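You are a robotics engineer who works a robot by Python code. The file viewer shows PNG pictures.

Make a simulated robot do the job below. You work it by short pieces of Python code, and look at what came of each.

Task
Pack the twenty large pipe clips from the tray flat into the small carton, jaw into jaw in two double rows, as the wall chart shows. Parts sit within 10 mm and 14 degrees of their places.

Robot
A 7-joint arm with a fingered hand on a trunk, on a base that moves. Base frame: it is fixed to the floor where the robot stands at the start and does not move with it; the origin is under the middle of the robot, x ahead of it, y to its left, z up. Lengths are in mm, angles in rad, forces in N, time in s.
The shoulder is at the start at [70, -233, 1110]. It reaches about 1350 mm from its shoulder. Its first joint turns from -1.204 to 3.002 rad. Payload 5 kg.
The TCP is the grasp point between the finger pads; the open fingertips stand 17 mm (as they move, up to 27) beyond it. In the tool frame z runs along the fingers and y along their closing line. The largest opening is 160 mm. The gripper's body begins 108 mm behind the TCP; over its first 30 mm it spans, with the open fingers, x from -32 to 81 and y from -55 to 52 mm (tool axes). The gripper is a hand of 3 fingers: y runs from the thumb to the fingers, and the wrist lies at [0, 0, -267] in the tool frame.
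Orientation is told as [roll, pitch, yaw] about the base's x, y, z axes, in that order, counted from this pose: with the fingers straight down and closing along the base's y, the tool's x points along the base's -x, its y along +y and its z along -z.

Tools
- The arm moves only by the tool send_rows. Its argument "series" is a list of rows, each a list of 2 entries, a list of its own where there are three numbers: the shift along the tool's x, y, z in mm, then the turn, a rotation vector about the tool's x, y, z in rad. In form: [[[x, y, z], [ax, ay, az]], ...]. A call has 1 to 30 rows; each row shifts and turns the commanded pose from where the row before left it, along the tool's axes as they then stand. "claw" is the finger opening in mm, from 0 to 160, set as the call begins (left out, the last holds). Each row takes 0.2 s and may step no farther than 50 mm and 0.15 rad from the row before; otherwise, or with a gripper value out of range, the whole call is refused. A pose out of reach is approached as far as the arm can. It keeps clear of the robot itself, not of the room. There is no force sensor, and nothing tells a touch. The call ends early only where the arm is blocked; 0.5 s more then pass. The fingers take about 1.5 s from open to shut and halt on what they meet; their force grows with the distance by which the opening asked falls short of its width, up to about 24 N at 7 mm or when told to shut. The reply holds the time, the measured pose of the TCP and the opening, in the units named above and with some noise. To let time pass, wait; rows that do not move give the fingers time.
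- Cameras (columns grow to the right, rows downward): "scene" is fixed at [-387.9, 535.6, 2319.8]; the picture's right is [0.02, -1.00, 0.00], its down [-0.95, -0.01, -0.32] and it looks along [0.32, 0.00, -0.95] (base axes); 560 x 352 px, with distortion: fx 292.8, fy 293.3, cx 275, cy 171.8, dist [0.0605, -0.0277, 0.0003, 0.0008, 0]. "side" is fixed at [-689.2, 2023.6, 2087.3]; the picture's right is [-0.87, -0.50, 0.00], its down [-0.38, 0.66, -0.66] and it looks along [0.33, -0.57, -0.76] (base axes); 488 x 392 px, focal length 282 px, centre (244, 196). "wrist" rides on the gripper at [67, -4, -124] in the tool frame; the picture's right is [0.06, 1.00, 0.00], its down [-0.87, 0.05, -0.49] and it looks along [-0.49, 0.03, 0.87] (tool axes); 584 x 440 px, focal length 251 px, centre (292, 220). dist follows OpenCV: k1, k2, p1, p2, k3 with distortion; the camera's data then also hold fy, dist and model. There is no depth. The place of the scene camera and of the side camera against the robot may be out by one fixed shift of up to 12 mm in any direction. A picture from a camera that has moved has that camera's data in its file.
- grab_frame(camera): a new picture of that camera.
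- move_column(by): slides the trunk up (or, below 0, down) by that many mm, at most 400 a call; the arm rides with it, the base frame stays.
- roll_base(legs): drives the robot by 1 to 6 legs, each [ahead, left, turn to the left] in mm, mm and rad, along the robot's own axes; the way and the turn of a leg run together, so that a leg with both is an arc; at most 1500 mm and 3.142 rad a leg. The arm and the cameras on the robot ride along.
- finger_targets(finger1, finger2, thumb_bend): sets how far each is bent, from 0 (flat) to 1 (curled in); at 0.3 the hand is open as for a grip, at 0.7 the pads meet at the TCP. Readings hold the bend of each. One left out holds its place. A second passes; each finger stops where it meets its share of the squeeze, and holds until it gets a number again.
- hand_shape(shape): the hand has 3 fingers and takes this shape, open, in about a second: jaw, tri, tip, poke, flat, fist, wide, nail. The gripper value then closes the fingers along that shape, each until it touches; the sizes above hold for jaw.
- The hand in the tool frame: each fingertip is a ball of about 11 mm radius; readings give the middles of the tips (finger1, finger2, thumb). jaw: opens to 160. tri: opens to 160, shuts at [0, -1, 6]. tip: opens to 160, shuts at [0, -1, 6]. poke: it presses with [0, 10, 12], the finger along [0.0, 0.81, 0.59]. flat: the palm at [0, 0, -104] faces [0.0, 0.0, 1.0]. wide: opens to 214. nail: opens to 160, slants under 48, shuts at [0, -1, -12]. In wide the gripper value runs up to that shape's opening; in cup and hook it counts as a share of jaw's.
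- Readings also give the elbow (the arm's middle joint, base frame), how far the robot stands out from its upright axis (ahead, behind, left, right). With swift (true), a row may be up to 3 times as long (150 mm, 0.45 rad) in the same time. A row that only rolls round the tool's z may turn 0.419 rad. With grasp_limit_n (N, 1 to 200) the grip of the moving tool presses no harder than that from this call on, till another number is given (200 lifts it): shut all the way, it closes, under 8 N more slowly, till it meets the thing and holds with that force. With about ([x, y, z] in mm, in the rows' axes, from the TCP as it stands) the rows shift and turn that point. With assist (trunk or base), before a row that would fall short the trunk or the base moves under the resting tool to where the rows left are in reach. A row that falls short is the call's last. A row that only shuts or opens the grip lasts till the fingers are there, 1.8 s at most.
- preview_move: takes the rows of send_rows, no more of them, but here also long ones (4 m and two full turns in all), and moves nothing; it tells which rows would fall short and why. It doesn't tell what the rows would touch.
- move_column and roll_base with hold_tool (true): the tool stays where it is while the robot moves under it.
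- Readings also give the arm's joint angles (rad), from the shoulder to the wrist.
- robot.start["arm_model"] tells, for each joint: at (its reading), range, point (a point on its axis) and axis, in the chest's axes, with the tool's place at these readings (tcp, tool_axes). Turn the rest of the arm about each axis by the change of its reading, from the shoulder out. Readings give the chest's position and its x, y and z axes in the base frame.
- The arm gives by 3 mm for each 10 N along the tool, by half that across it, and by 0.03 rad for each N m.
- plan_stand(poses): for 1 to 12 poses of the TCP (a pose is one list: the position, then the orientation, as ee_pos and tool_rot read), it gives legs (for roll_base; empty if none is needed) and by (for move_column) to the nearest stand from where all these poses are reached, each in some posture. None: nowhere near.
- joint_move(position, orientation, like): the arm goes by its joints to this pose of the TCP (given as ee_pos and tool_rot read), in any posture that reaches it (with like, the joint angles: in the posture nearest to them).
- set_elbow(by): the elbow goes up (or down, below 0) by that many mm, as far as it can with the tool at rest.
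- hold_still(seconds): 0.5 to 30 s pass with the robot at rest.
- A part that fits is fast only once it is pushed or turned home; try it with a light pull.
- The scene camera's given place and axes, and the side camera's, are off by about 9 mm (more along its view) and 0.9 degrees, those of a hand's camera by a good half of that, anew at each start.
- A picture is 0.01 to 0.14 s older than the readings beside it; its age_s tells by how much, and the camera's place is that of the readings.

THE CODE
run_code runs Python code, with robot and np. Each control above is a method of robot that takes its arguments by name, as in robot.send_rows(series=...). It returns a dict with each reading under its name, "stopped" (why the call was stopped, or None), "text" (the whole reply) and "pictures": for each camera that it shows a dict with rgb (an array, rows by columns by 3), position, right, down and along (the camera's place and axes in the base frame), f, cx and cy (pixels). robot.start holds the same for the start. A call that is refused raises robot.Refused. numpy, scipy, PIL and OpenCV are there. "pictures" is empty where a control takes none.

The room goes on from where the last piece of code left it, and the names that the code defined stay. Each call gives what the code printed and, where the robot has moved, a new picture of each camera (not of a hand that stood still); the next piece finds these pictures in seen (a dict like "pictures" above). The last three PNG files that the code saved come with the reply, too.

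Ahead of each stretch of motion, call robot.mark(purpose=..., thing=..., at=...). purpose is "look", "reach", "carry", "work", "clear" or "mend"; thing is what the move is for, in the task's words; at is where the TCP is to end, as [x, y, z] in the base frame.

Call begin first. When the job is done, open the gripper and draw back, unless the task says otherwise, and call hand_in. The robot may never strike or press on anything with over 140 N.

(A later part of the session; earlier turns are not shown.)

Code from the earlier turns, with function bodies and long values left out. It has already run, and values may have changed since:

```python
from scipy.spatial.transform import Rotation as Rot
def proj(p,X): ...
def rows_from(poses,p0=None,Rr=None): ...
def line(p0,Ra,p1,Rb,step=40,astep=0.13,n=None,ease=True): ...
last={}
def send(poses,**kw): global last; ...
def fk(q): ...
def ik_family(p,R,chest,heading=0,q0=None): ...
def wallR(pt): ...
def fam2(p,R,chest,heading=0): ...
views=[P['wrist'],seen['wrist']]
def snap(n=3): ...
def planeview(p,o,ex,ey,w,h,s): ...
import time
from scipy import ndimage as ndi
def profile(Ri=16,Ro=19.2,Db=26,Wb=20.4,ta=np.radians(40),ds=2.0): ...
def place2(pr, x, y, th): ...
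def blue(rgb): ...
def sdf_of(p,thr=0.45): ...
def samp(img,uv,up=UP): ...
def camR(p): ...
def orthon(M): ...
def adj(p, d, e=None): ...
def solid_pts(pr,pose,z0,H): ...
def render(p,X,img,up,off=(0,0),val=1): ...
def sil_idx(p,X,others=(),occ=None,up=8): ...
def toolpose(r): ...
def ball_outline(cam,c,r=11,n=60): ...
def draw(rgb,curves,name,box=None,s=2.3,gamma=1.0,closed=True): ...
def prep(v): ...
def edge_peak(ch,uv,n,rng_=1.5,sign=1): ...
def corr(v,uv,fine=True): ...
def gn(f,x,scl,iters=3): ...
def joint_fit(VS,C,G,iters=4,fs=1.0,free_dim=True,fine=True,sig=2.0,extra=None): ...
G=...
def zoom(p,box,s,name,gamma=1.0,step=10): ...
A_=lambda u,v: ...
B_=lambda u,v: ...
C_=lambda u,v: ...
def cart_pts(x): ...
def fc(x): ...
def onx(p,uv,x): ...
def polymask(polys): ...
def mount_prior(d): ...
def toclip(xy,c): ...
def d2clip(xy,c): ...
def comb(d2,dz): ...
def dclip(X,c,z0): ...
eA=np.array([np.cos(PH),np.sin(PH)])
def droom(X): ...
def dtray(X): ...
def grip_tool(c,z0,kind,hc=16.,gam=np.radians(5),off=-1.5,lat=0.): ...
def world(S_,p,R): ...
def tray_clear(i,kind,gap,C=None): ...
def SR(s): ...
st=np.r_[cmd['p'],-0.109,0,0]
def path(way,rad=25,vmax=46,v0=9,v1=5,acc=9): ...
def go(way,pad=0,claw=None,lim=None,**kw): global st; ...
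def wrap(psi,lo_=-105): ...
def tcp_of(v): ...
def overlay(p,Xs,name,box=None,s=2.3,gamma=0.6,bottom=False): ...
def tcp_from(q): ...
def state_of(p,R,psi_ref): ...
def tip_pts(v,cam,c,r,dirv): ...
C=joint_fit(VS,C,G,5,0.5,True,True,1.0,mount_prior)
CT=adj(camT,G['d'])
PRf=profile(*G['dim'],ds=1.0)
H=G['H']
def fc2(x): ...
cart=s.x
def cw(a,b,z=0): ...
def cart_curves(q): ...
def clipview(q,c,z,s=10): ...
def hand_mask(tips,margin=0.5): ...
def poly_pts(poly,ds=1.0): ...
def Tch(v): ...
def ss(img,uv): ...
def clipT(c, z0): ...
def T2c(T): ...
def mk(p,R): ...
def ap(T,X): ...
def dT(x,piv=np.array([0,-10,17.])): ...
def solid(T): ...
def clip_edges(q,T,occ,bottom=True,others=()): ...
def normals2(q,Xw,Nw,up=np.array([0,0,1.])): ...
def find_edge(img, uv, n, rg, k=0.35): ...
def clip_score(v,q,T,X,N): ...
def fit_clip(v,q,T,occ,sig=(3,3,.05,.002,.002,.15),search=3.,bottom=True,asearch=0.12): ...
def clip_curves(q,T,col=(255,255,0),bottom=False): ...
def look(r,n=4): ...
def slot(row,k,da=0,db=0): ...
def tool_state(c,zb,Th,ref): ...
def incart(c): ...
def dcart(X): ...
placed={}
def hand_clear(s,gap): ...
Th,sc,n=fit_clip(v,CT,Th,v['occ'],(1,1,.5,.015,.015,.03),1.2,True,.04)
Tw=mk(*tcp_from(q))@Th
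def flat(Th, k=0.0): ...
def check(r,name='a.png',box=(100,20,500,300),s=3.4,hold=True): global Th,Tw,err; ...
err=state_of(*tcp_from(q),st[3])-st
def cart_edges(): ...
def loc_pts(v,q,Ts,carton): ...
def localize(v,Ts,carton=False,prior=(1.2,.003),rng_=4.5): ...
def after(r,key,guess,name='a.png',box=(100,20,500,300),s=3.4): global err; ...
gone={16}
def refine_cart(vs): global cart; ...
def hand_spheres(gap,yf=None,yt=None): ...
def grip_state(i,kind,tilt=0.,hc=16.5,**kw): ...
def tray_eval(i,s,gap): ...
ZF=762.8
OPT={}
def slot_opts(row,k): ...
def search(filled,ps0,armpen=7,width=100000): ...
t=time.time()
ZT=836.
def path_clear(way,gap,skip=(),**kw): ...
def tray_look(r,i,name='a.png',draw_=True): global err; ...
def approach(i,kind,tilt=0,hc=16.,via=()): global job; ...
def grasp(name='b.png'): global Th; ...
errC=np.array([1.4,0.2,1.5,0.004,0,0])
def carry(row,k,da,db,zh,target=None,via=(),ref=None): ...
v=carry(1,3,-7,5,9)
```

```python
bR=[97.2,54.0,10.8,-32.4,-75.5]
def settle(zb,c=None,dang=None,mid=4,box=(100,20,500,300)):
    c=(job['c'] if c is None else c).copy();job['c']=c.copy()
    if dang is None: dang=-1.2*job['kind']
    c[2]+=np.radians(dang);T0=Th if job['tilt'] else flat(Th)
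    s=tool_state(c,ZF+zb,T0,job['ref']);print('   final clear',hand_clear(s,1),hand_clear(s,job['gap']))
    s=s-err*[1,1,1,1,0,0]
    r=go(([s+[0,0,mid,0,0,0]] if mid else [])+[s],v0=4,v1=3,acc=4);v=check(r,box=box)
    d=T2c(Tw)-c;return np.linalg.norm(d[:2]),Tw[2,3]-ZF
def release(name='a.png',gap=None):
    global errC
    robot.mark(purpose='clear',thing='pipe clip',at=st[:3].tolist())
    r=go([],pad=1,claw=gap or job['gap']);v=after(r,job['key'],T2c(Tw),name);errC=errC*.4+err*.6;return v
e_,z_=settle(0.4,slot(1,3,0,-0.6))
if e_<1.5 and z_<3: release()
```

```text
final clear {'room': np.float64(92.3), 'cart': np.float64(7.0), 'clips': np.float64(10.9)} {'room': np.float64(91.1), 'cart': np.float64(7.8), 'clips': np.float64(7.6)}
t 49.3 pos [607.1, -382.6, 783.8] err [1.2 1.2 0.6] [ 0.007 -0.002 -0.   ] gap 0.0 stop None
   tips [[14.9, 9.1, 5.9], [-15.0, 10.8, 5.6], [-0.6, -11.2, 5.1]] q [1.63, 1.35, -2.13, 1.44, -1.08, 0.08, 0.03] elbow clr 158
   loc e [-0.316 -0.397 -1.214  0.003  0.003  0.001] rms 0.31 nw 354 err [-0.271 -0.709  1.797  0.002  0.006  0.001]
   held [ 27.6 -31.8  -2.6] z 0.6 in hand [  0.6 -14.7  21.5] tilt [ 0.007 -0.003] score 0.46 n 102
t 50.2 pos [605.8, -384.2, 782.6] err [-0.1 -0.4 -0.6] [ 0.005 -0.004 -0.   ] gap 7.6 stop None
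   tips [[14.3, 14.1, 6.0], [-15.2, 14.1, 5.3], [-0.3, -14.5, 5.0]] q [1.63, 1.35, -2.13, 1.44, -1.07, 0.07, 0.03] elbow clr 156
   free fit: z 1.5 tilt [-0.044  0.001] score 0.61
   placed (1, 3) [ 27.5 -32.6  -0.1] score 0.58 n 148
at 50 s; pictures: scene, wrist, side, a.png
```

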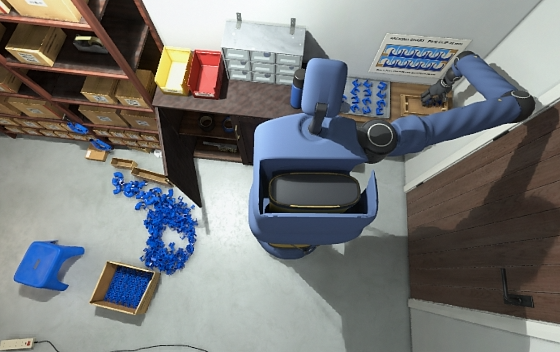

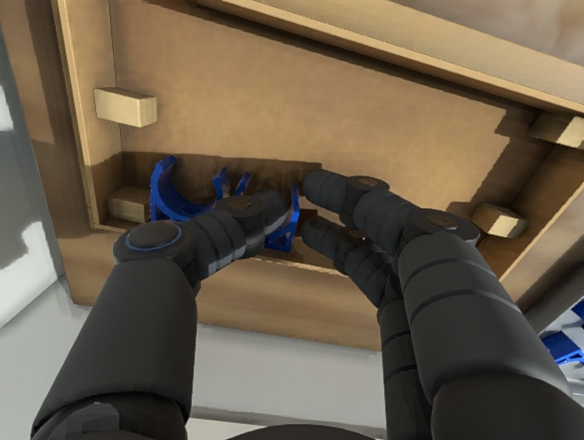

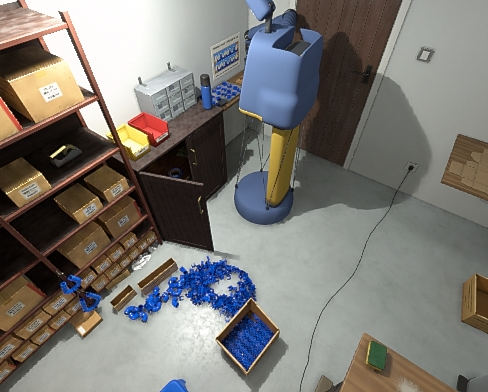

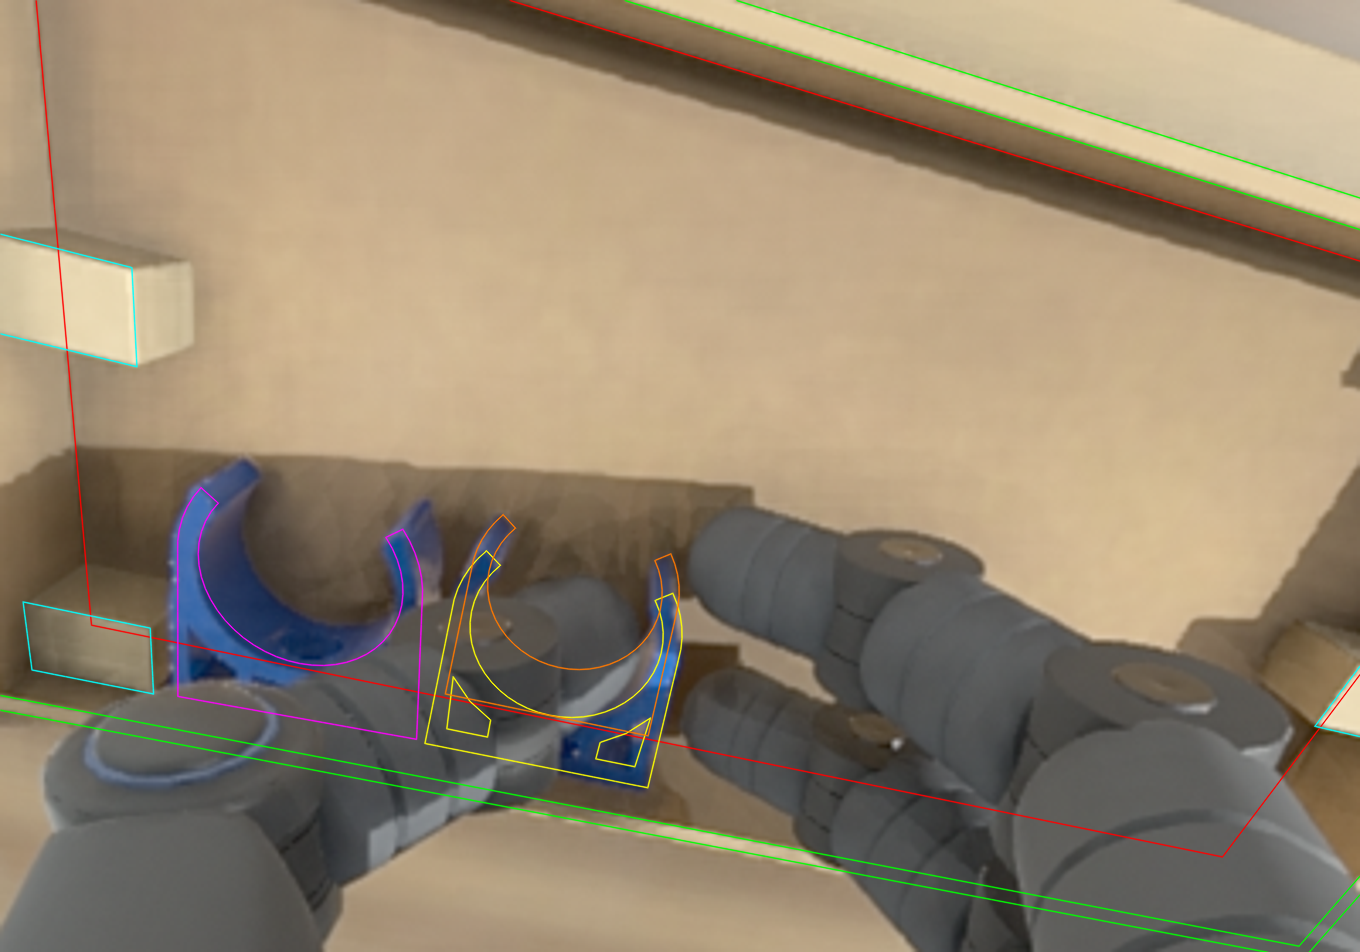

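```python
def refit_placed(v,nmin=130,verbose=True):
    for k in list(placed):
        T,sc,n=fit_clip(v,v['q'],clipT(placed[k],ZF),v['occ'],(1,1,.05,.002,.002,.03),1.2,False,.04)
        if n>=nmin and sc>.3:
            c=T2c(T);d=c-placed[k];d[2]=(d[2]+np.pi)%(2*np.pi)-np.pi;placed[k]=placed[k]+d*min(.8,n/300)
            if verbose: print('   refit',k,incart(c),'score %.2f n %d'%(sc,n))
refit_placed(views[-1])
C[0]+=[-.4,-.2,np.radians(1.2)];C[10]+=[-.1,.5,0.005]
approach(0,1,3)
```

```text
refit (1, 4) [ 27.8 -77.1   0.5] score 0.54 n 149
path {'room': 10.5, 'cart': 7.6, 'clip': 38.2} 20 goal [755.35 198.42 784.67   0.73  -0.01  -0.05]
t 54.8 pos [750.6, 199.9, 807.2] err [-0.8  1.   1.5] [0.001 0.001 0.005] gap 9.1 stop None
   tips [[14.9, 15.5, 6.3], [-15.2, 14.1, 5.3], [0.0, -17.5, 4.4]] q [1.58, 0.66, -2.0, 1.76, -1.13, -0.13, 0.35] elbow clr 410
   loc e [ 1.405  0.788 -0.175  0.    -0.002 -0.003] rms 0.41 nw 177 err [-0.698 -0.426  1.606  0.003  0.    -0.   ] | clip 0 moved [-0.8  0.3] -0.2 score 0.42 n 159
at 55 s; pictures: scene, wrist, side, a.png
```

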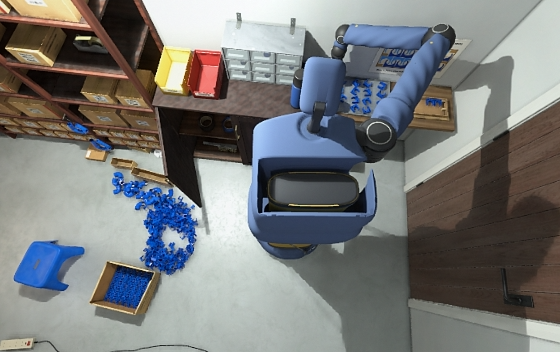

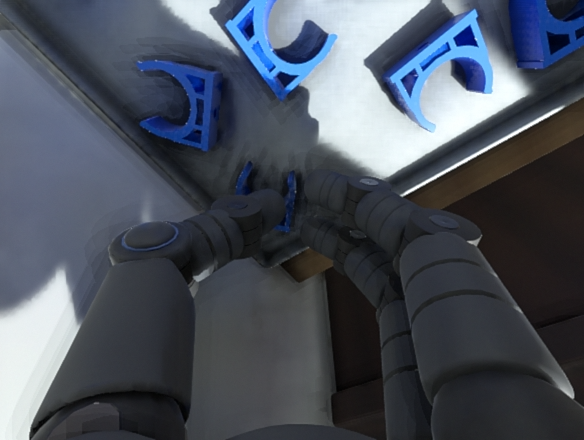

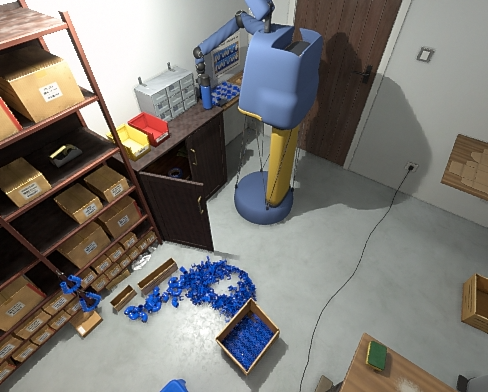

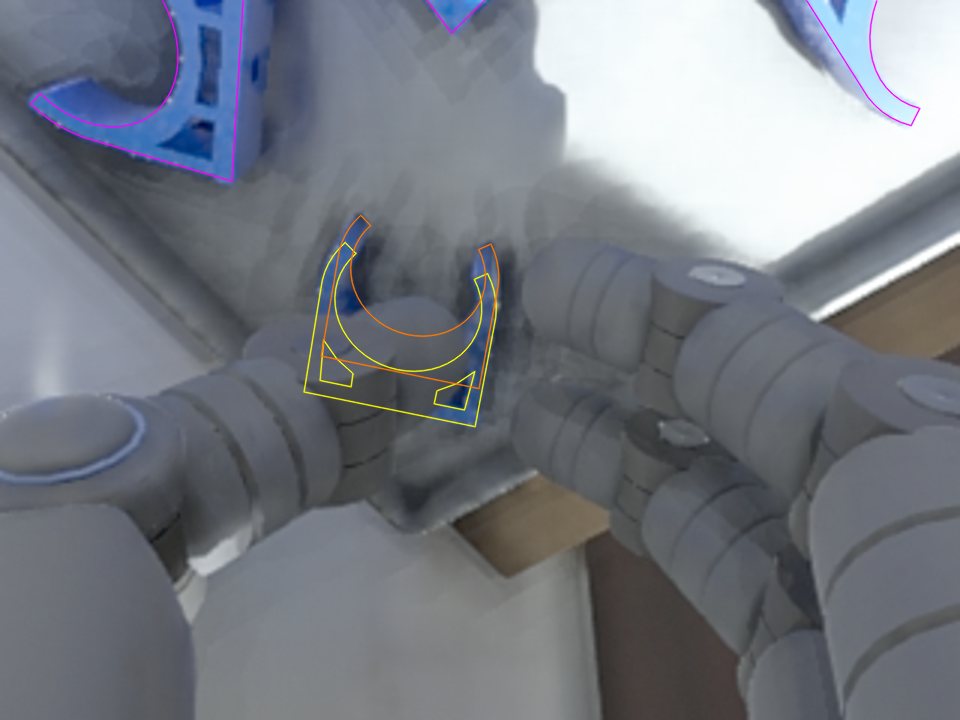

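```python
def flat(Th,k=0.0):
    up=SR(grip_state(job['i'],job['kind'],job['tilt'],job['hc'],gam=np.radians(8))).T@[0,0,1.]
    z=Th[:3,2];ax=np.cross(z,up);R=Rot.from_rotvec(ax*(1-k)).as_matrix();pv=ap(Th,np.array([[0,-10,H]]))[0]
    return mk(pv-R@pv,R)@Th
def settle(zb,c=None,dang=None,mid=4,box=(100,20,500,300)):
    c=(job['c'] if c is None else c).copy();job['c']=c.copy()
    if dang is None: dang=-1.2*job['kind']
    c[2]+=np.radians(dang);T0=flat(Th,.3)
    s=tool_state(c,ZF+zb,T0,job['ref']);print('   final clear',{k:float(x) for k,x in hand_clear(s,1 if job['kind'] else 9).items()},{k:float(x) for k,x in hand_clear(s,job['gap']).items()})
    s=s-err*[1,1,1,1,0,0]
    r=go(([s+[0,0,mid,0,0,0]] if mid else [])+[s],v0=4,v1=3,acc=4);v=check(r,box=box)
    d=T2c(Tw)-c;return np.linalg.norm(d[:2]),Tw[2,3]-ZF
grasp()
v=carry(1,2,-7,5,9);refit_placed(v)
```

```text
clear [np.float64(7.3), np.float64(11.6), {}]
t 55.6 pos [754.8, 201.4, 786.0] err [-0.5  2.2  2.9] [0.001 0.004 0.002] gap 9.1 stop None
   tips [[14.9, 15.5, 6.3], [-15.2, 14.1, 5.3], [0.0, -17.5, 4.4]] q [1.55, 0.65, -2.0, 1.73, -1.11, -0.14, 0.34] elbow clr 418
t 56.5 pos [754.8, 201.3, 786.2] err [-0.5  2.1  3.1] [0.004 0.003 0.004] gap 0.0 stop None
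   tips [[14.7, 9.7, 6.0], [-15.4, 12.2, 6.7], [-0.1, -12.3, 4.7]] q [1.55, 0.65, -2.0, 1.73, -1.11, -0.14, 0.34] elbow clr 419
   in hand [  0.7 -15.   23.2] ang 8.8 tilt [-0.035 -0.038] score 0.42 n 108 moved [0.3 1.3]
path {'room': 9.5, 'cart': 15.0, 'clip': 33.4} 19 hover [ 602.45 -334.94  793.34    0.04   -0.04   -0.04] {'room': np.float64(111.0), 'cart': np.float64(14.5), 'clips': np.float64(21.3)}
t 60.9 pos [603.2, -335.0, 793.9] err [ 0.7 -0.1  0.6] [ 0.001 -0.001  0.003] gap 0.0 stop None
   tips [[14.7, 9.7, 6.0], [-15.0, 11.9, 5.8], [0.2, -9.7, 4.6]] q [1.61, 1.39, -2.08, 1.59, -1.08, -0.05, 0.16] elbow clr 152
   loc e [-0.358 -0.444 -0.136 -0.     0.002  0.001] rms 0.23 nw 426 err [-0.012  0.536  1.198  0.002 -0.     0.001]
   held [19.4 16.5  0.1] z 9.3 in hand [  0.9 -15.   23. ] tilt [-0.03 -0.05] score 0.52 n 93
   refit (1, 4) [ 29.1 -77.3   1.9] score 0.63 n 254
   refit (1, 3) [ 28.1 -33.6  -0.1] score 0.64 n 162
at 61 s; pictures: scene, wrist, side, b.png, a.png
```

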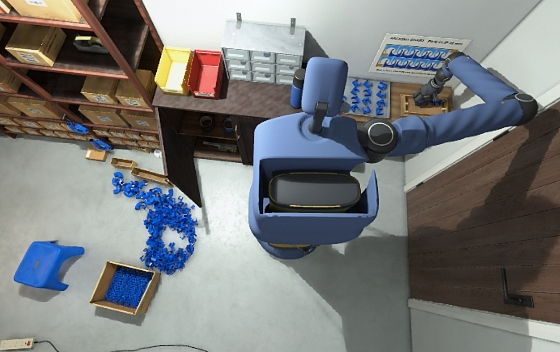

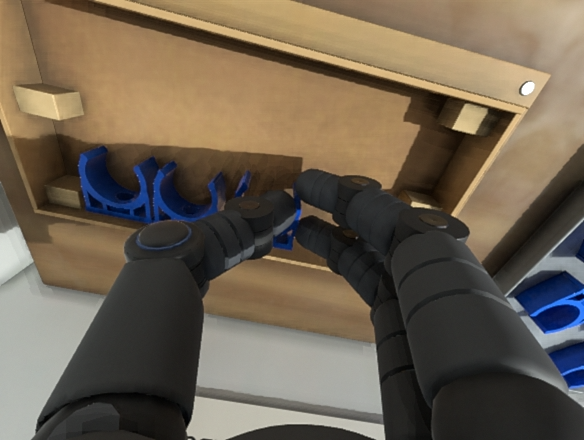

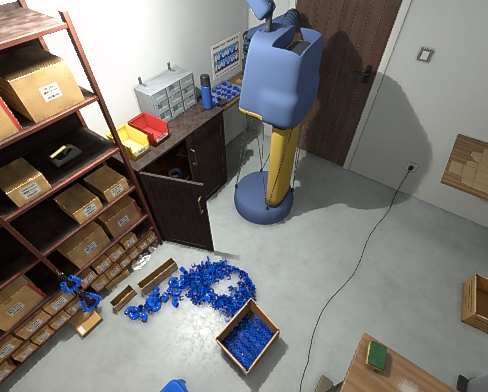

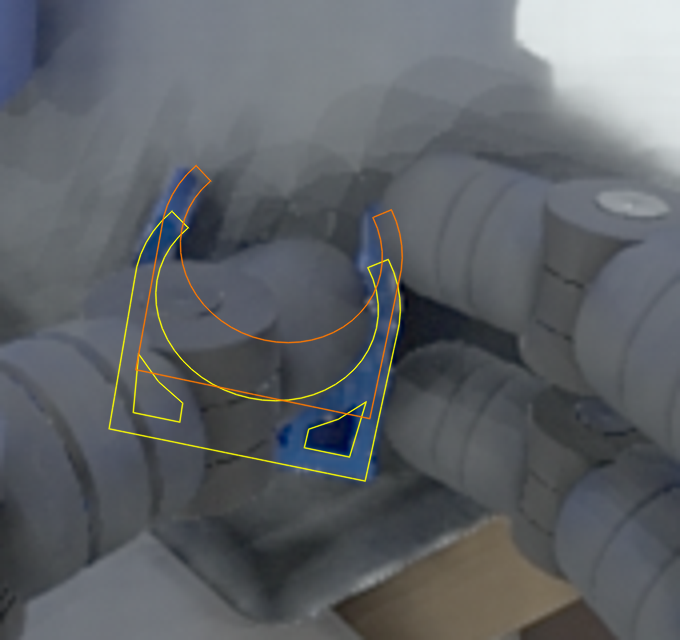

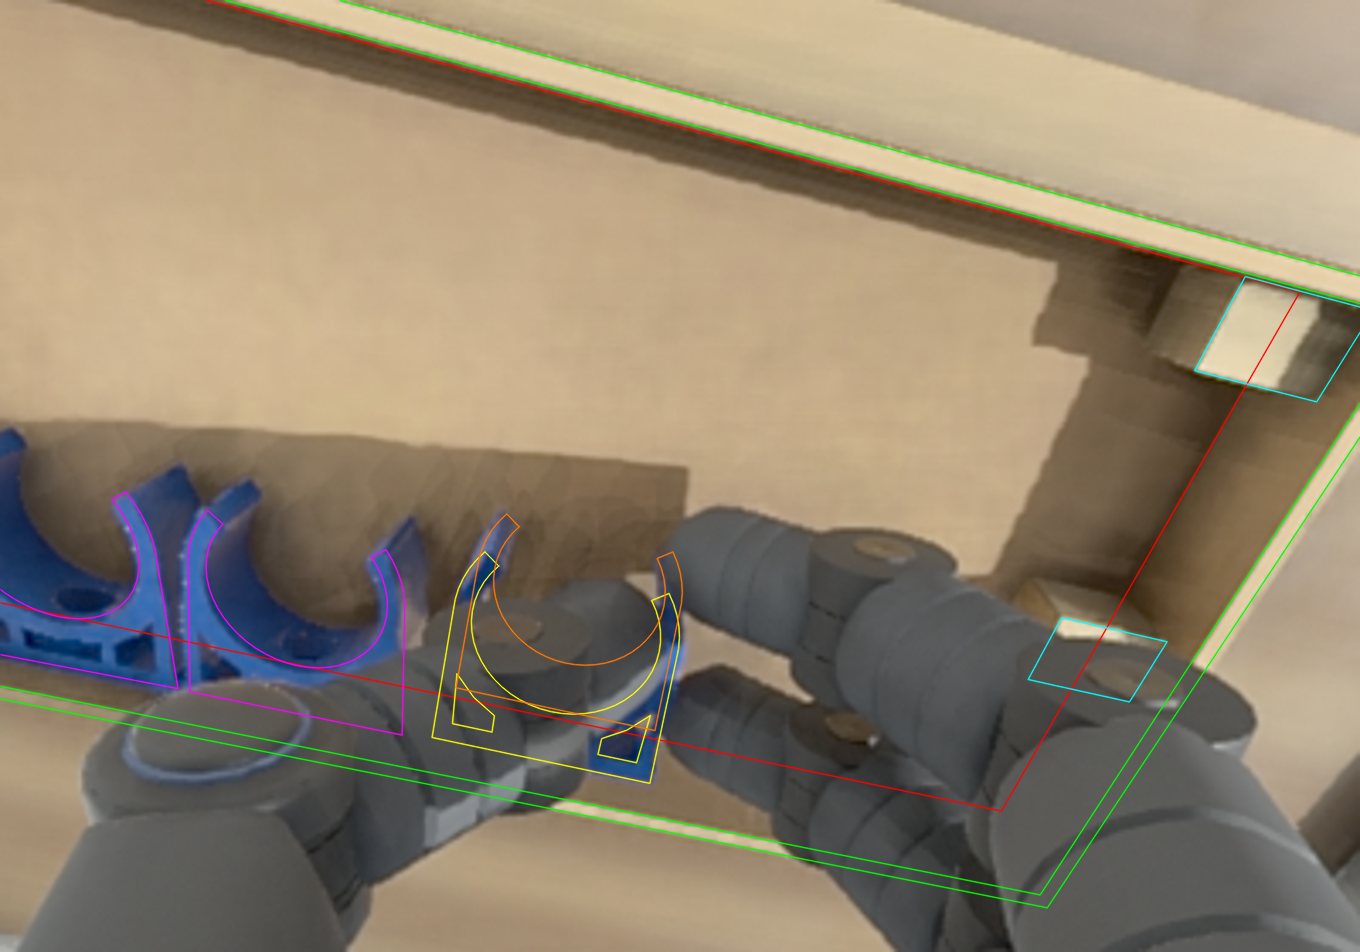

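```python
def multi_fit(vs,c,z0,freez=True):
    x=np.r_[c,z0]
    for rg in(2,1.5,1.2,1,1):
        dat=[]
        for v in vs:
            q=v['q'];T=clipT(x[:3],x[3]);X,N=clip_edges(q,T,v['occ'],False)
            if len(X)<40: continue
            uv,n=normals2(q,ap(T,X),N@T[:3,:3].T);t,w=find_edge(Tch(v),uv,n,rg);w/=np.sqrt(1+(((uv-t)*n).sum(1)/.7)**2);dat.append((q,X,t,n,w))
        f=lambda y:np.concatenate([w*(((proj(q,ap(clipT(y[:3],y[3]),X))-t)*n).sum(1)-y[4]) for q,X,t,n,w in dat]+[[(y[3]-z0)*(0 if freez else 100)]])
        y,J=gn(f,np.r_[x,0],np.array([1,1,.03,1,1]),2);x=y[:4]
    return x,y[4],len(dat)
cv_=[v for v in views[13:] if 'q' in v and v['position'][1]<-250]
for v in cv_: localize(v,[],True,(1.2,.003))
print(len(cv_))
for k,vs in(((1,4),cv_),((1,3),cv_[-2:])):
    x,b,n=multi_fit(vs,placed[k],ZF+.5);print(k,incart(x[:3]),x[3],b,n)
```

```text
6
(1, 4) [ 28.4 -76.8   0.8] 763.329855557768 -0.34204881920375346 6
(1, 3) [ 27.9 -33.1   0. ] 763.8464546307209 -0.29139956163678016 2
at 61 s; pictures: none, as the robot has not moved
```

```python
cart[10]=cart[6]+cart[10]-763.5;ZF=cart[6]=763.5
_fe=find_edge
def find_edge(img,uv,n,rg,k=0.35):
    b=0.28 if k>.3 else 0
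    t,w=_fe(img,uv+n*b,n,rg,k);return t-n*b,w
for k,vs in(((1,4),cv_),((1,3),cv_[-2:])):
    x,b,n=multi_fit(vs,placed[k],ZF,False);placed[k]=x[:3];print(k,incart(x[:3]),b)
v=check(last)
e_,z_=settle(0.3,slot(1,2,0.2,-0.8))
if e_<1.5 and z_<3: release()
```

```text
(1, 4) [ 28.4 -76.6   0.7] -0.28358447311774293
(1, 3) [ 28.4 -33.3   0.2] -0.22750379306913213
   loc e [-0.212 -0.747  0.024  0.001  0.004  0.001] rms 0.23 nw 503 err [-0.008  0.371  1.28   0.003  0.001  0.002]
   held [19.8 16.5  0.2] z 8.9 in hand [  0.5 -14.9  22.8] tilt [-0.021 -0.055] score 0.53 n 95
   final clear {'room': 102.4, 'cart': 6.4, 'clips': 12.2} {'room': 102.4, 'cart': 7.0, 'clips': 8.9}
t 61.9 pos [611.4, -341.6, 784.9] err [1.3 0.3 0.3] [ 0.002 -0.004  0.004] gap 0.0 stop None
   tips [[14.7, 9.7, 6.0], [-15.0, 11.9, 5.8], [0.2, -9.7, 4.6]] q [1.59, 1.36, -2.08, 1.56, -1.06, -0.04, 0.17] elbow clr 156
   loc e [-1.279 -0.211  0.834  0.003  0.002  0.   ] rms 0.30 nw 422 err [ 0.322  0.414  0.923  0.005  0.002 -0.003]
   held [27.9 11.4 -3.1] z -0.1 in hand [  0.5 -13.8  22.7] tilt [-0.031 -0.041] score 0.41 n 89
at 62 s; pictures: scene, wrist, side, a.png
```

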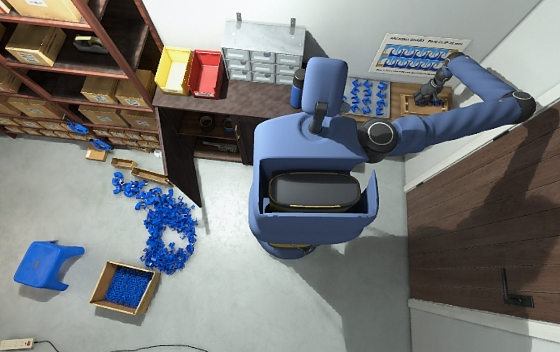

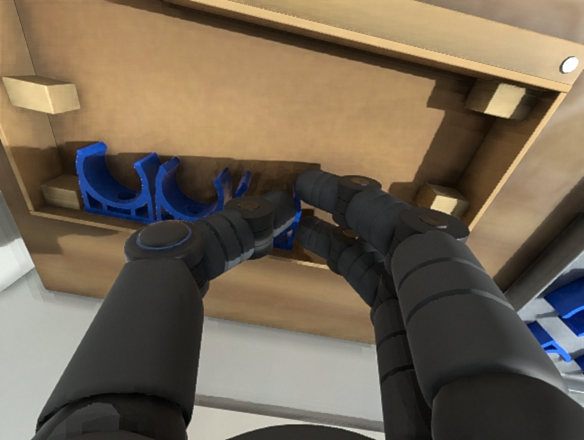

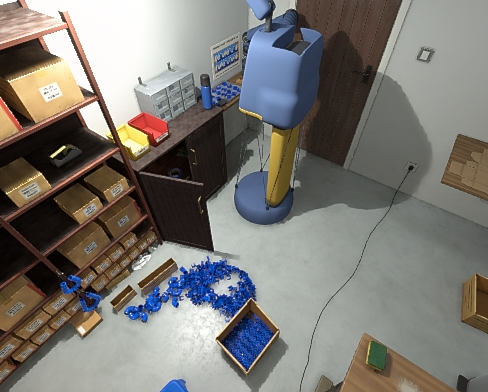

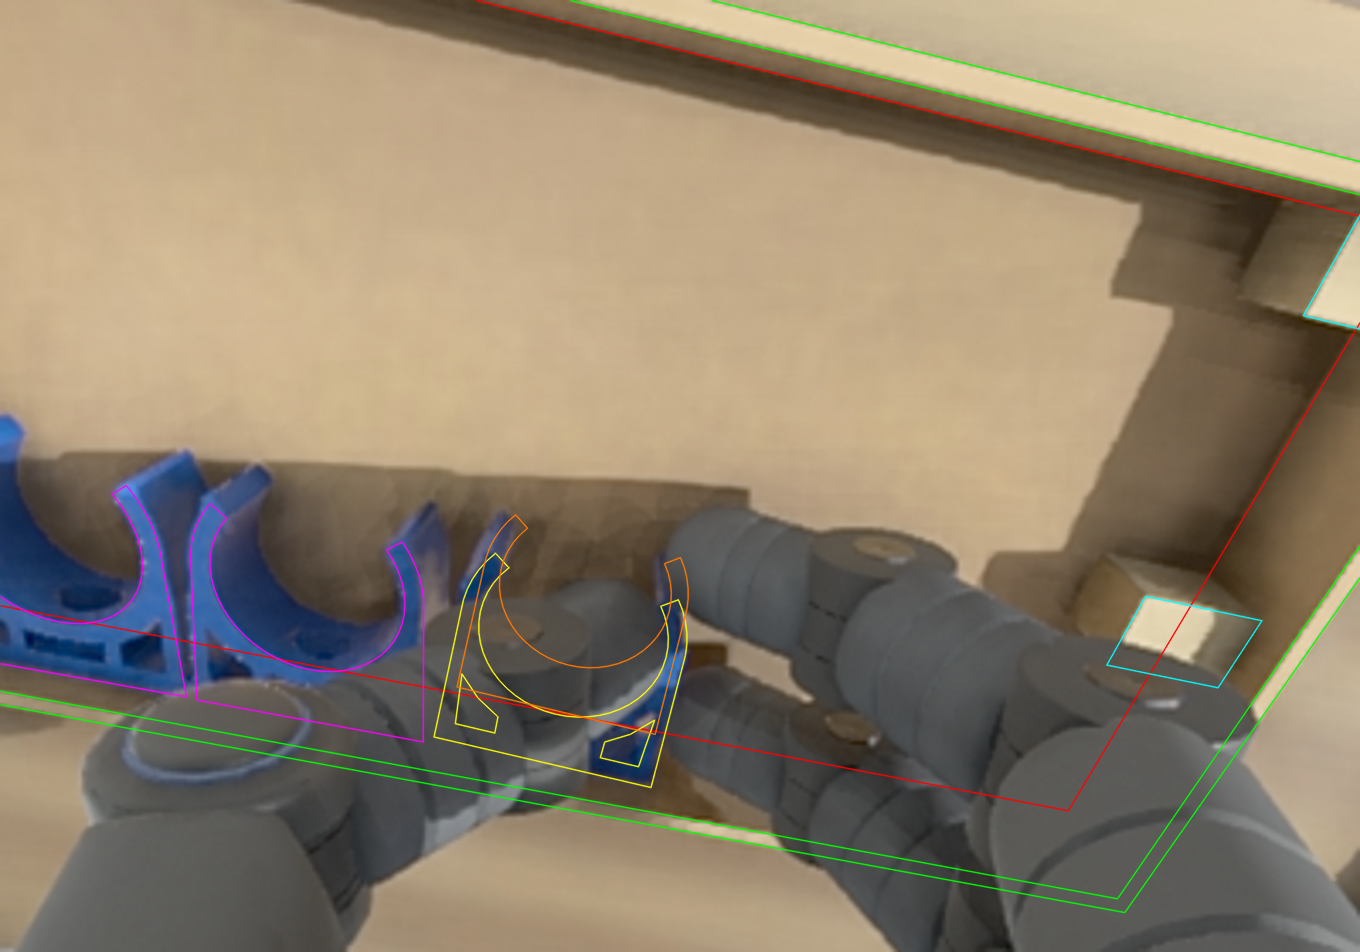

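```python
vh=views[-3:]
release()
def Tch(v):
    if v.get('Tk')!=TK:
        r=np.asarray(v['rgb'],np.float32);v['T']=ndi.spline_filter(np.log(np.maximum(r[...,2]-TK[0]*r[...,0]-TK[1]*r[...,1],-TK[2]*.4)+TK[2]),3);v['Tk']=TK
        v['Lg']=ndi.spline_filter(np.log(r[...,:2].mean(2)+15),3)
    return v['T']
Th0=flat(Th)
for TK in((.6,0,32),(.9,0,32),(1.0,0,50),(.6,.4,32),(1.2,0,40)):
    out=[]
    for v in [views[-5]]+vh[1:]+[]:
        T,sc,n=fit_clip(v,CT,Th0,v['occ'],(1,1,.5,.015,.015,.03),1.8,True,.04);out.append((T[:3,3].round(1).tolist(),round(float(np.degrees(np.arctan2(T[1,1],T[0,1]))),1),round(float(sc),2)))
    print(TK,out)
```

```text
t 62.9 pos [611.4, -341.6, 785.2] err [1.3 0.3 0.6] [ 0.002 -0.004  0.004] gap 8.4 stop None
   tips [[14.5, 14.4, 6.1], [-15.2, 15.7, 6.7], [-0.3, -15.4, 4.8]] q [1.59, 1.36, -2.08, 1.56, -1.06, -0.04, 0.17] elbow clr 152
   free fit: z 1.1 tilt [-0.031  0.004] score 0.63
   placed (1, 2) [27.4 10.4 -0.8] score 0.63 n 156
(0.6, 0, 32) [([1.1, -15.3, 22.6], 8.6, 0.45), ([0.7, -14.8, 22.4], 8.6, 0.55), ([0.6, -14.9, 22.4], 8.6, 0.44)]
(0.9, 0, 32) [([0.9, -15.3, 22.7], 8.6, 0.44), ([1.0, -14.9, 22.4], 9.5, 0.69), ([0.9, -14.8, 22.4], 9.2, 0.61)]
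(1.0, 0, 50) [([0.9, -15.3, 22.7], 8.4, 0.36), ([1.0, -14.7, 22.4], 9.6, 0.66), ([0.8, -14.7, 22.4], 9.3, 0.55)]
(0.6, 0.4, 32) [([0.7, -15.3, 22.7], 8.2, 0.41), ([0.9, -14.8, 22.5], 9.5, 0.69), ([0.9, -14.8, 22.3], 9.1, 0.59)]
(1.2, 0, 40) [([0.9, -15.2, 22.7], 8.7, 0.39), ([1.0, -14.8, 22.7], 10.1, 0.72), ([0.6, -15.1, 22.8], 9.1, 0.63)]
at 63 s; pictures: scene, wrist, side, a.png
```

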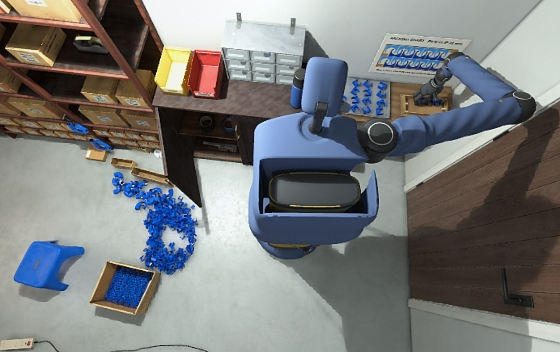

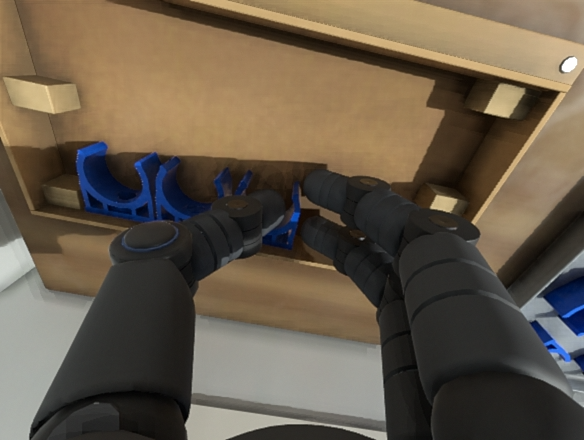

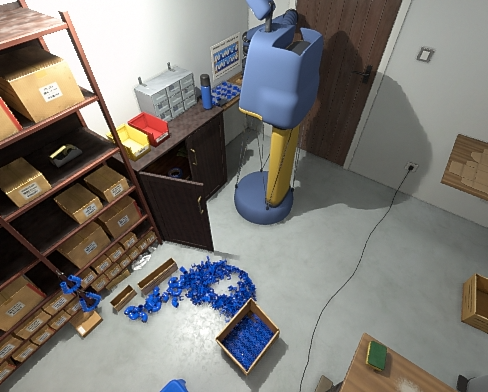

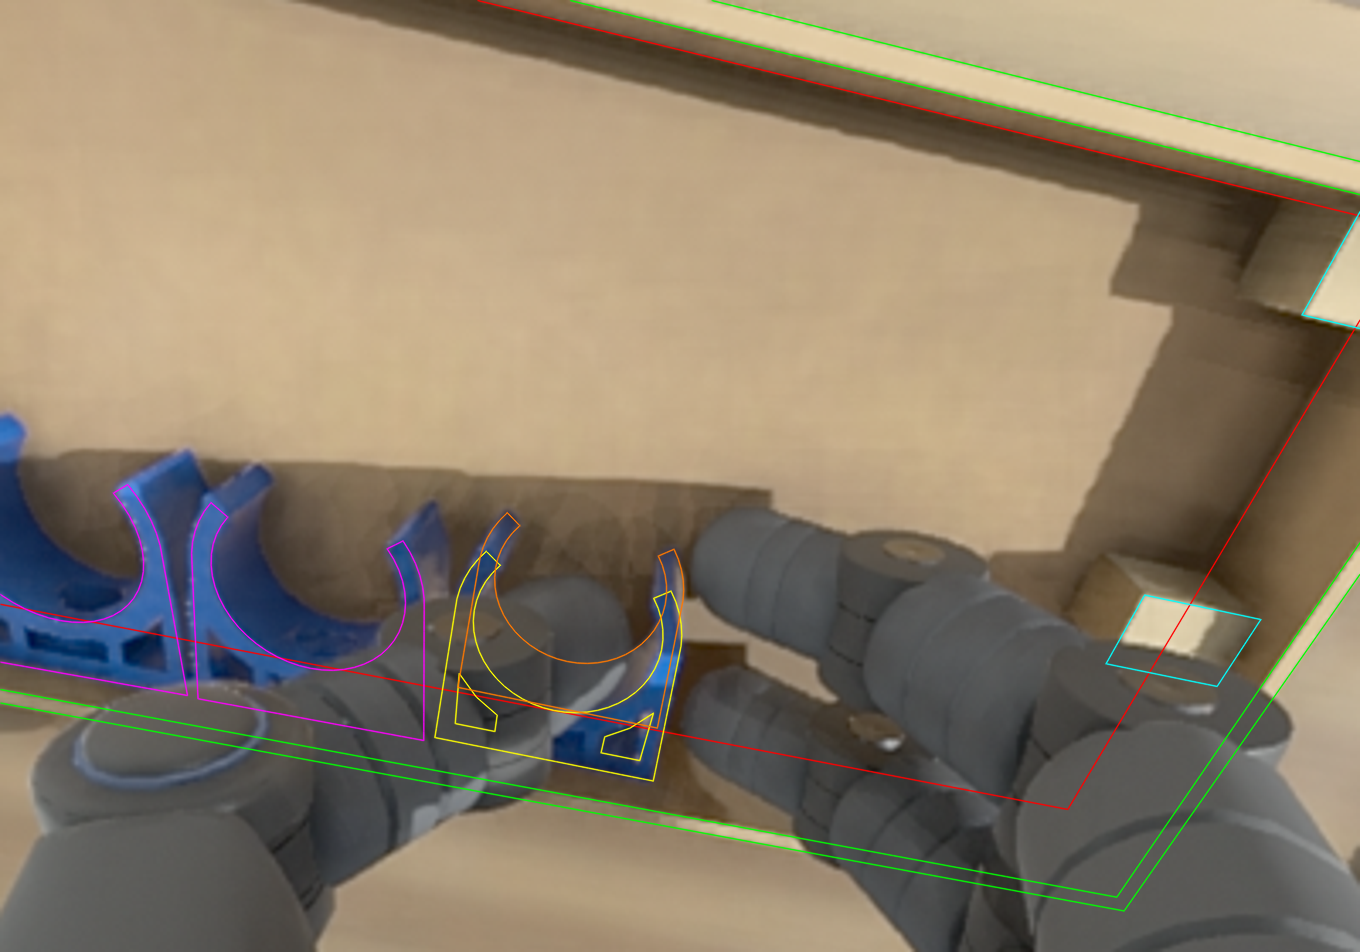

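```python
TK=(.9,0,32)
approach(6,-1,0,18.3)
```

```text
path {'room': 34.3, 'cart': 6.9, 'clip': 14.2} 26 goal [687.29 119.35 786.98   2.9    0.     0.  ]
t 68.9 pos [685.1, 120.9, 809.1] err [-2.2  1.6  1.1] [-0.002 -0.001  0.003] gap 8.4 stop None
   tips [[14.5, 14.4, 6.1], [-15.2, 15.3, 6.9], [-0.5, -17.0, 5.9]] q [1.56, 0.83, -1.99, 1.87, -1.17, -0.14, -1.88] elbow clr 331
   loc e [ 0.249  2.229 -0.068 -0.004 -0.001 -0.001] rms 0.39 nw 487 err [ 2.197  0.484  1.046  0.003 -0.001 -0.003] | clip 6 moved [ 0.3 -0.2] -0.5 score 0.57 n 277
at 69 s; pictures: scene, wrist, side, a.png
```

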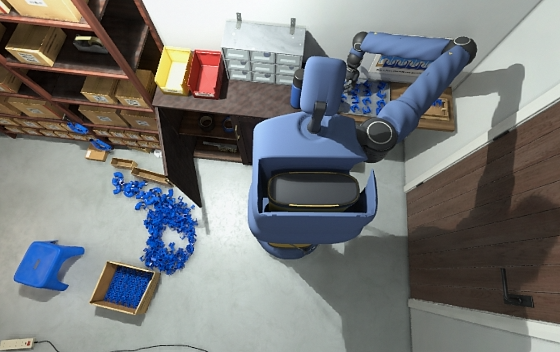

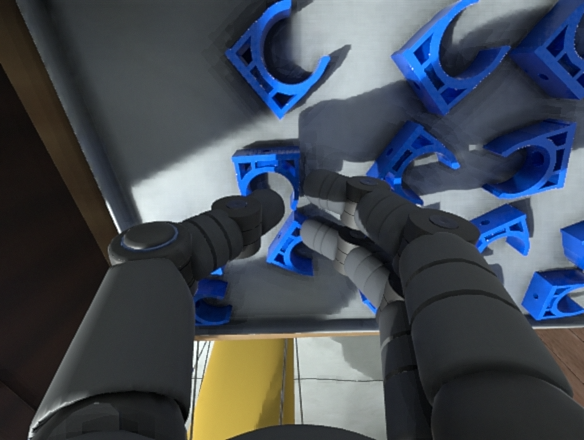

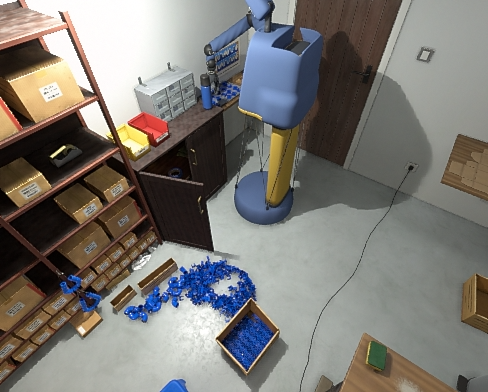

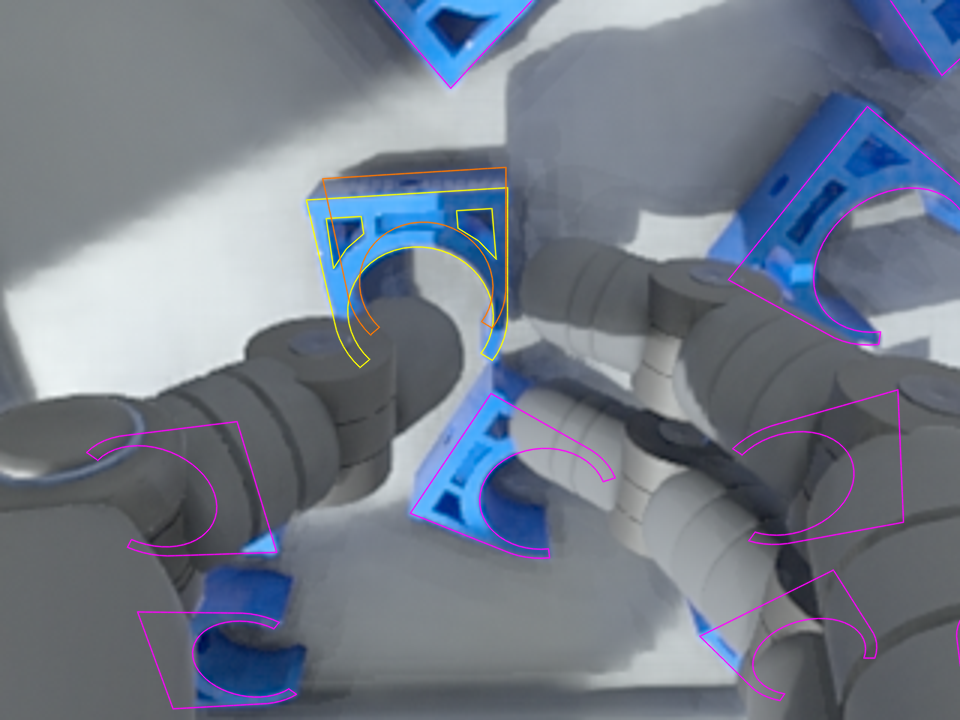

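```python
print(tcp_of(views[-1])[0],last['ee_pos'],st[:3])
grasp()
v=carry(2,4,-4,3,27);refit_placed(v)
```

```text
[689.07837268 118.02099288 809.21230085] [685.1, 120.9, 809.1] [687.28844991 119.34934226 807.97855762]
clear [np.float64(34.1), np.float64(79.5), {11: 1.4}]
t 69.9 pos [685.1, 119.8, 786.7] err [-0.1  1.1  0.8] [-0.001 -0.003  0.005] gap 8.4 stop None
   tips [[14.5, 14.4, 6.1], [-15.2, 15.3, 6.9], [-0.5, -17.0, 5.9]] q [1.53, 0.83, -1.99, 1.86, -1.14, -0.16, -1.89] elbow clr 333
t 70.9 pos [684.9, 119.4, 787.2] err [-0.3  0.7  1.3] [-0.001 -0.003  0.005] gap 0.1 stop None
   tips [[14.9, 9.3, 6.9], [-15.6, 10.2, 6.2], [0.2, -9.1, 4.7]] q [1.53, 0.83, -1.99, 1.86, -1.14, -0.16, -1.89] elbow clr 332
   in hand [ -5.4 -15.7  24.9] ang 160.5 tilt [ 0.004 -0.005] score 0.41 n 176 moved [-3.6 -0.5]
path {'room': 34.8, 'cart': 99.0, 'clip': -0.0} 29 hover [ 598.26 -444.51  814.26   -0.45   -0.      0.  ] {'room': np.float64(34.8), 'cart': np.float64(13.6), 'clips': np.float64(17.6)}
t 77.5 pos [600.6, -444.0, 814.0] err [ 2.3  0.5 -0.3] [-0.003 -0.006  0.005] gap 0.1 stop None
   tips [[15.9, 9.7, 6.3], [-15.6, 10.2, 6.2], [0.2, -9.1, 4.7]] q [1.51, 1.39, -1.9, 1.33, -1.18, 0.07, 0.4] elbow clr 151
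   loc e [-1.118 -0.621 -1.391  0.001  0.001  0.   ] rms 0.28 nw 316 err [ 1.464  0.428 -0.465  0.007 -0.004 -0.003]
   held [ 26.1 -93.    1.8] z 25.5 in hand [ -5.  -14.9  24.8] tilt [-0.017  0.011] score 0.75 n 179
   refit (1, 2) [27.3 10.4 -1.4] score 0.83 n 243
at 77 s; pictures: scene, wrist, side, b.png, a.png
```

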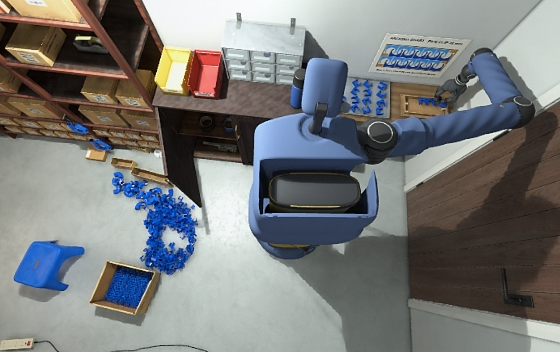

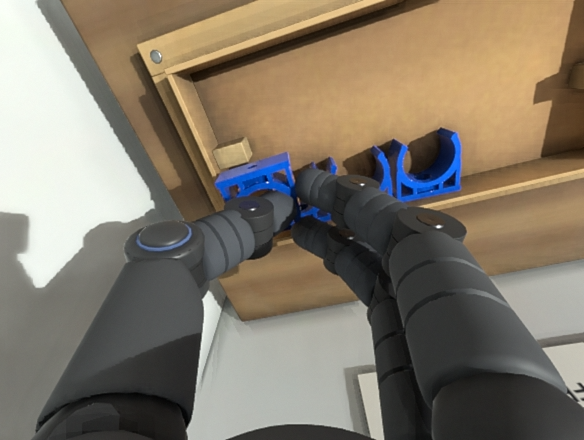

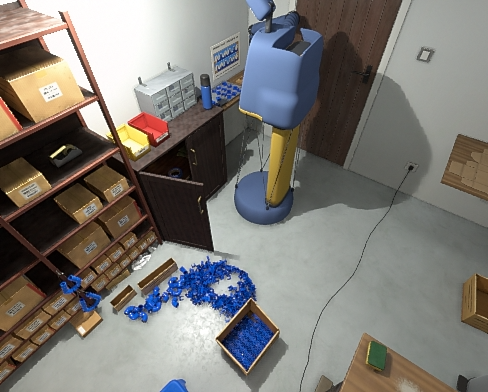

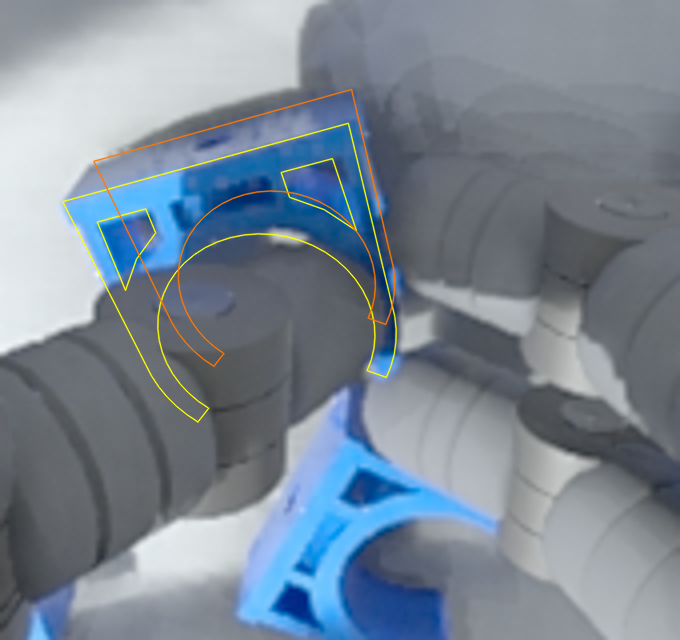

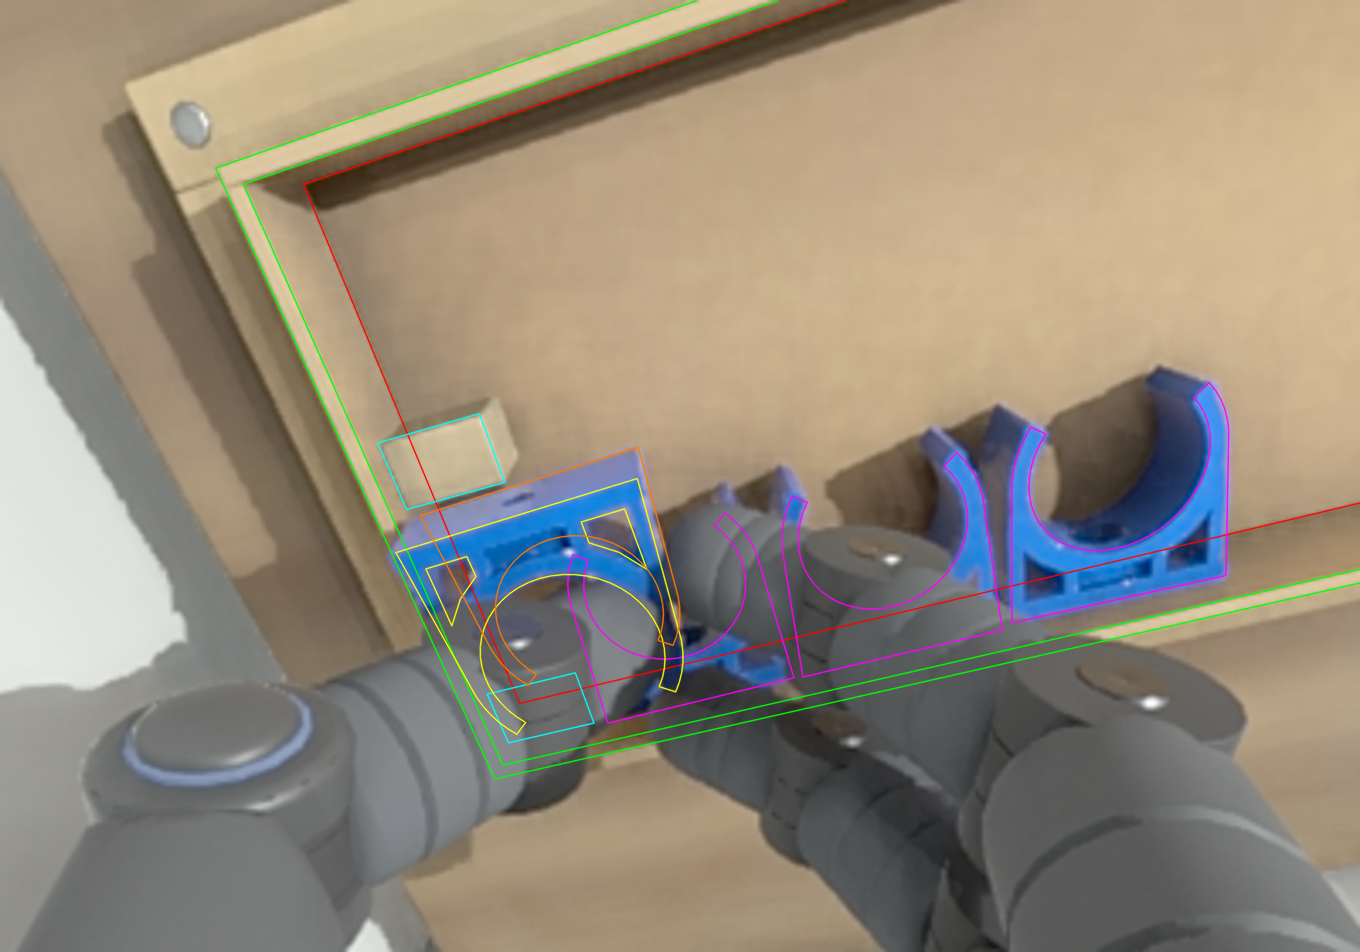

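```python
def clip_gap(c,exclude=(),detail=False):
    xy=place2(PRf,*c);X=np.c_[xy,np.full(len(xy),ZF+8)];out={'cart':dcart(X).min()}
    for k,o in placed.items():
        if k not in exclude and np.linalg.norm(o[:2]-c[:2])<75: out[k]=min(d2clip(xy,o).min(),d2clip(place2(PRf,*o),c).min())
    return {k:round(float(x),1) for k,x in out.items()} if detail else min(out.values())
def gapmap(row,k,das=np.arange(-3,3.1,1),dbs=np.arange(-3,3.1,1)):
    print('      db',dbs)
    for da in das: print('da %4.1f '%da,np.round([clip_gap(slot(row,k,da,db),[(row,k)]) for db in dbs],1))
def lowest(c,gap,margin=.6):
    for zb in np.arange(0.3,25,.25):
        s=tool_state(c,ZF+zb,flat(Th,.3),job['ref']);h=hand_clear(s,gap)
        if min(h['clips'],h['cart'])>=margin: return zb
gapmap(2,4);print(lowest(slot(2,4),0),lowest(slot(2,4),8),{k:incart(c) for k,c in placed.items()})
```

```text
db [-3. -2. -1.  0.  1.  2.  3.]
da -3.0  [-1.4 -1.4 -1.4 -1.4 -1.4 -1.4 -1.4]
da -2.0  [-1.  -0.4 -0.4 -0.4 -0.4 -0.4 -0.4]
da -1.0  [-1.  -0.   0.6  0.6  0.6  0.6  0.6]
da  0.0  [-1.  -0.   1.   1.6  1.6  1.6  1.6]
da  1.0  [-1.  -0.   0.7  0.7  0.7  0.7  0.7]
da  2.0  [-1.  -0.3 -0.3 -0.3 -0.3 -0.3 -0.3]
da  3.0  [-1.7 -1.3 -1.3 -1.3 -1.3 -1.3 -1.3]
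13.550000000000004 15.300000000000004 {(1, 4): array([ 28.4, -76.6,   0.7]), (1, 3): array([ 28.4, -33.3,   0.2]), (1, 2): array([27.3, 10.4, -1.2])}
at 77 s; pictures: none, as the robot has not moved
```

```python
job['gap']=5
e_,z_=settle(13.0,slot(2,4,0,0.3),dang=0,mid=9,box=(130,80,430,290));print(e_,z_,clip_gap(T2c(Tw),detail=True))
```

```text
final clear {'room': 31.6, 'cart': 0.1, 'clips': 3.3} {'room': 30.8, 'cart': -0.5, 'clips': 3.3}
t 78.5 pos [601.7, -448.5, 801.0] err [ 0.9  0.4 -0.7] [ 0.    -0.003  0.005] gap 0.1 stop None
   tips [[15.9, 9.7, 6.3], [-14.6, 8.5, 6.1], [0.2, -9.1, 4.7]] q [1.48, 1.38, -1.9, 1.3, -1.14, 0.09, 0.42] elbow clr 155
   loc e [-0.847 -0.323  0.457  0.001  0.    -0.001] rms 0.28 nw 302 err [ 0.359  0.918  0.864  0.005 -0.001 -0.002]
   held [ 27.8 -96.5   0.7] z 14.6 in hand [ -5.2 -14.7  24.5] tilt [-0.001  0.005] score 0.80 n 181
1.1886064022428808 14.56263696515714 {'cart': 0.6, (1, 4): 4.1, (1, 3): 24.6}
at 78 s; pictures: scene, wrist, side, a.png
```

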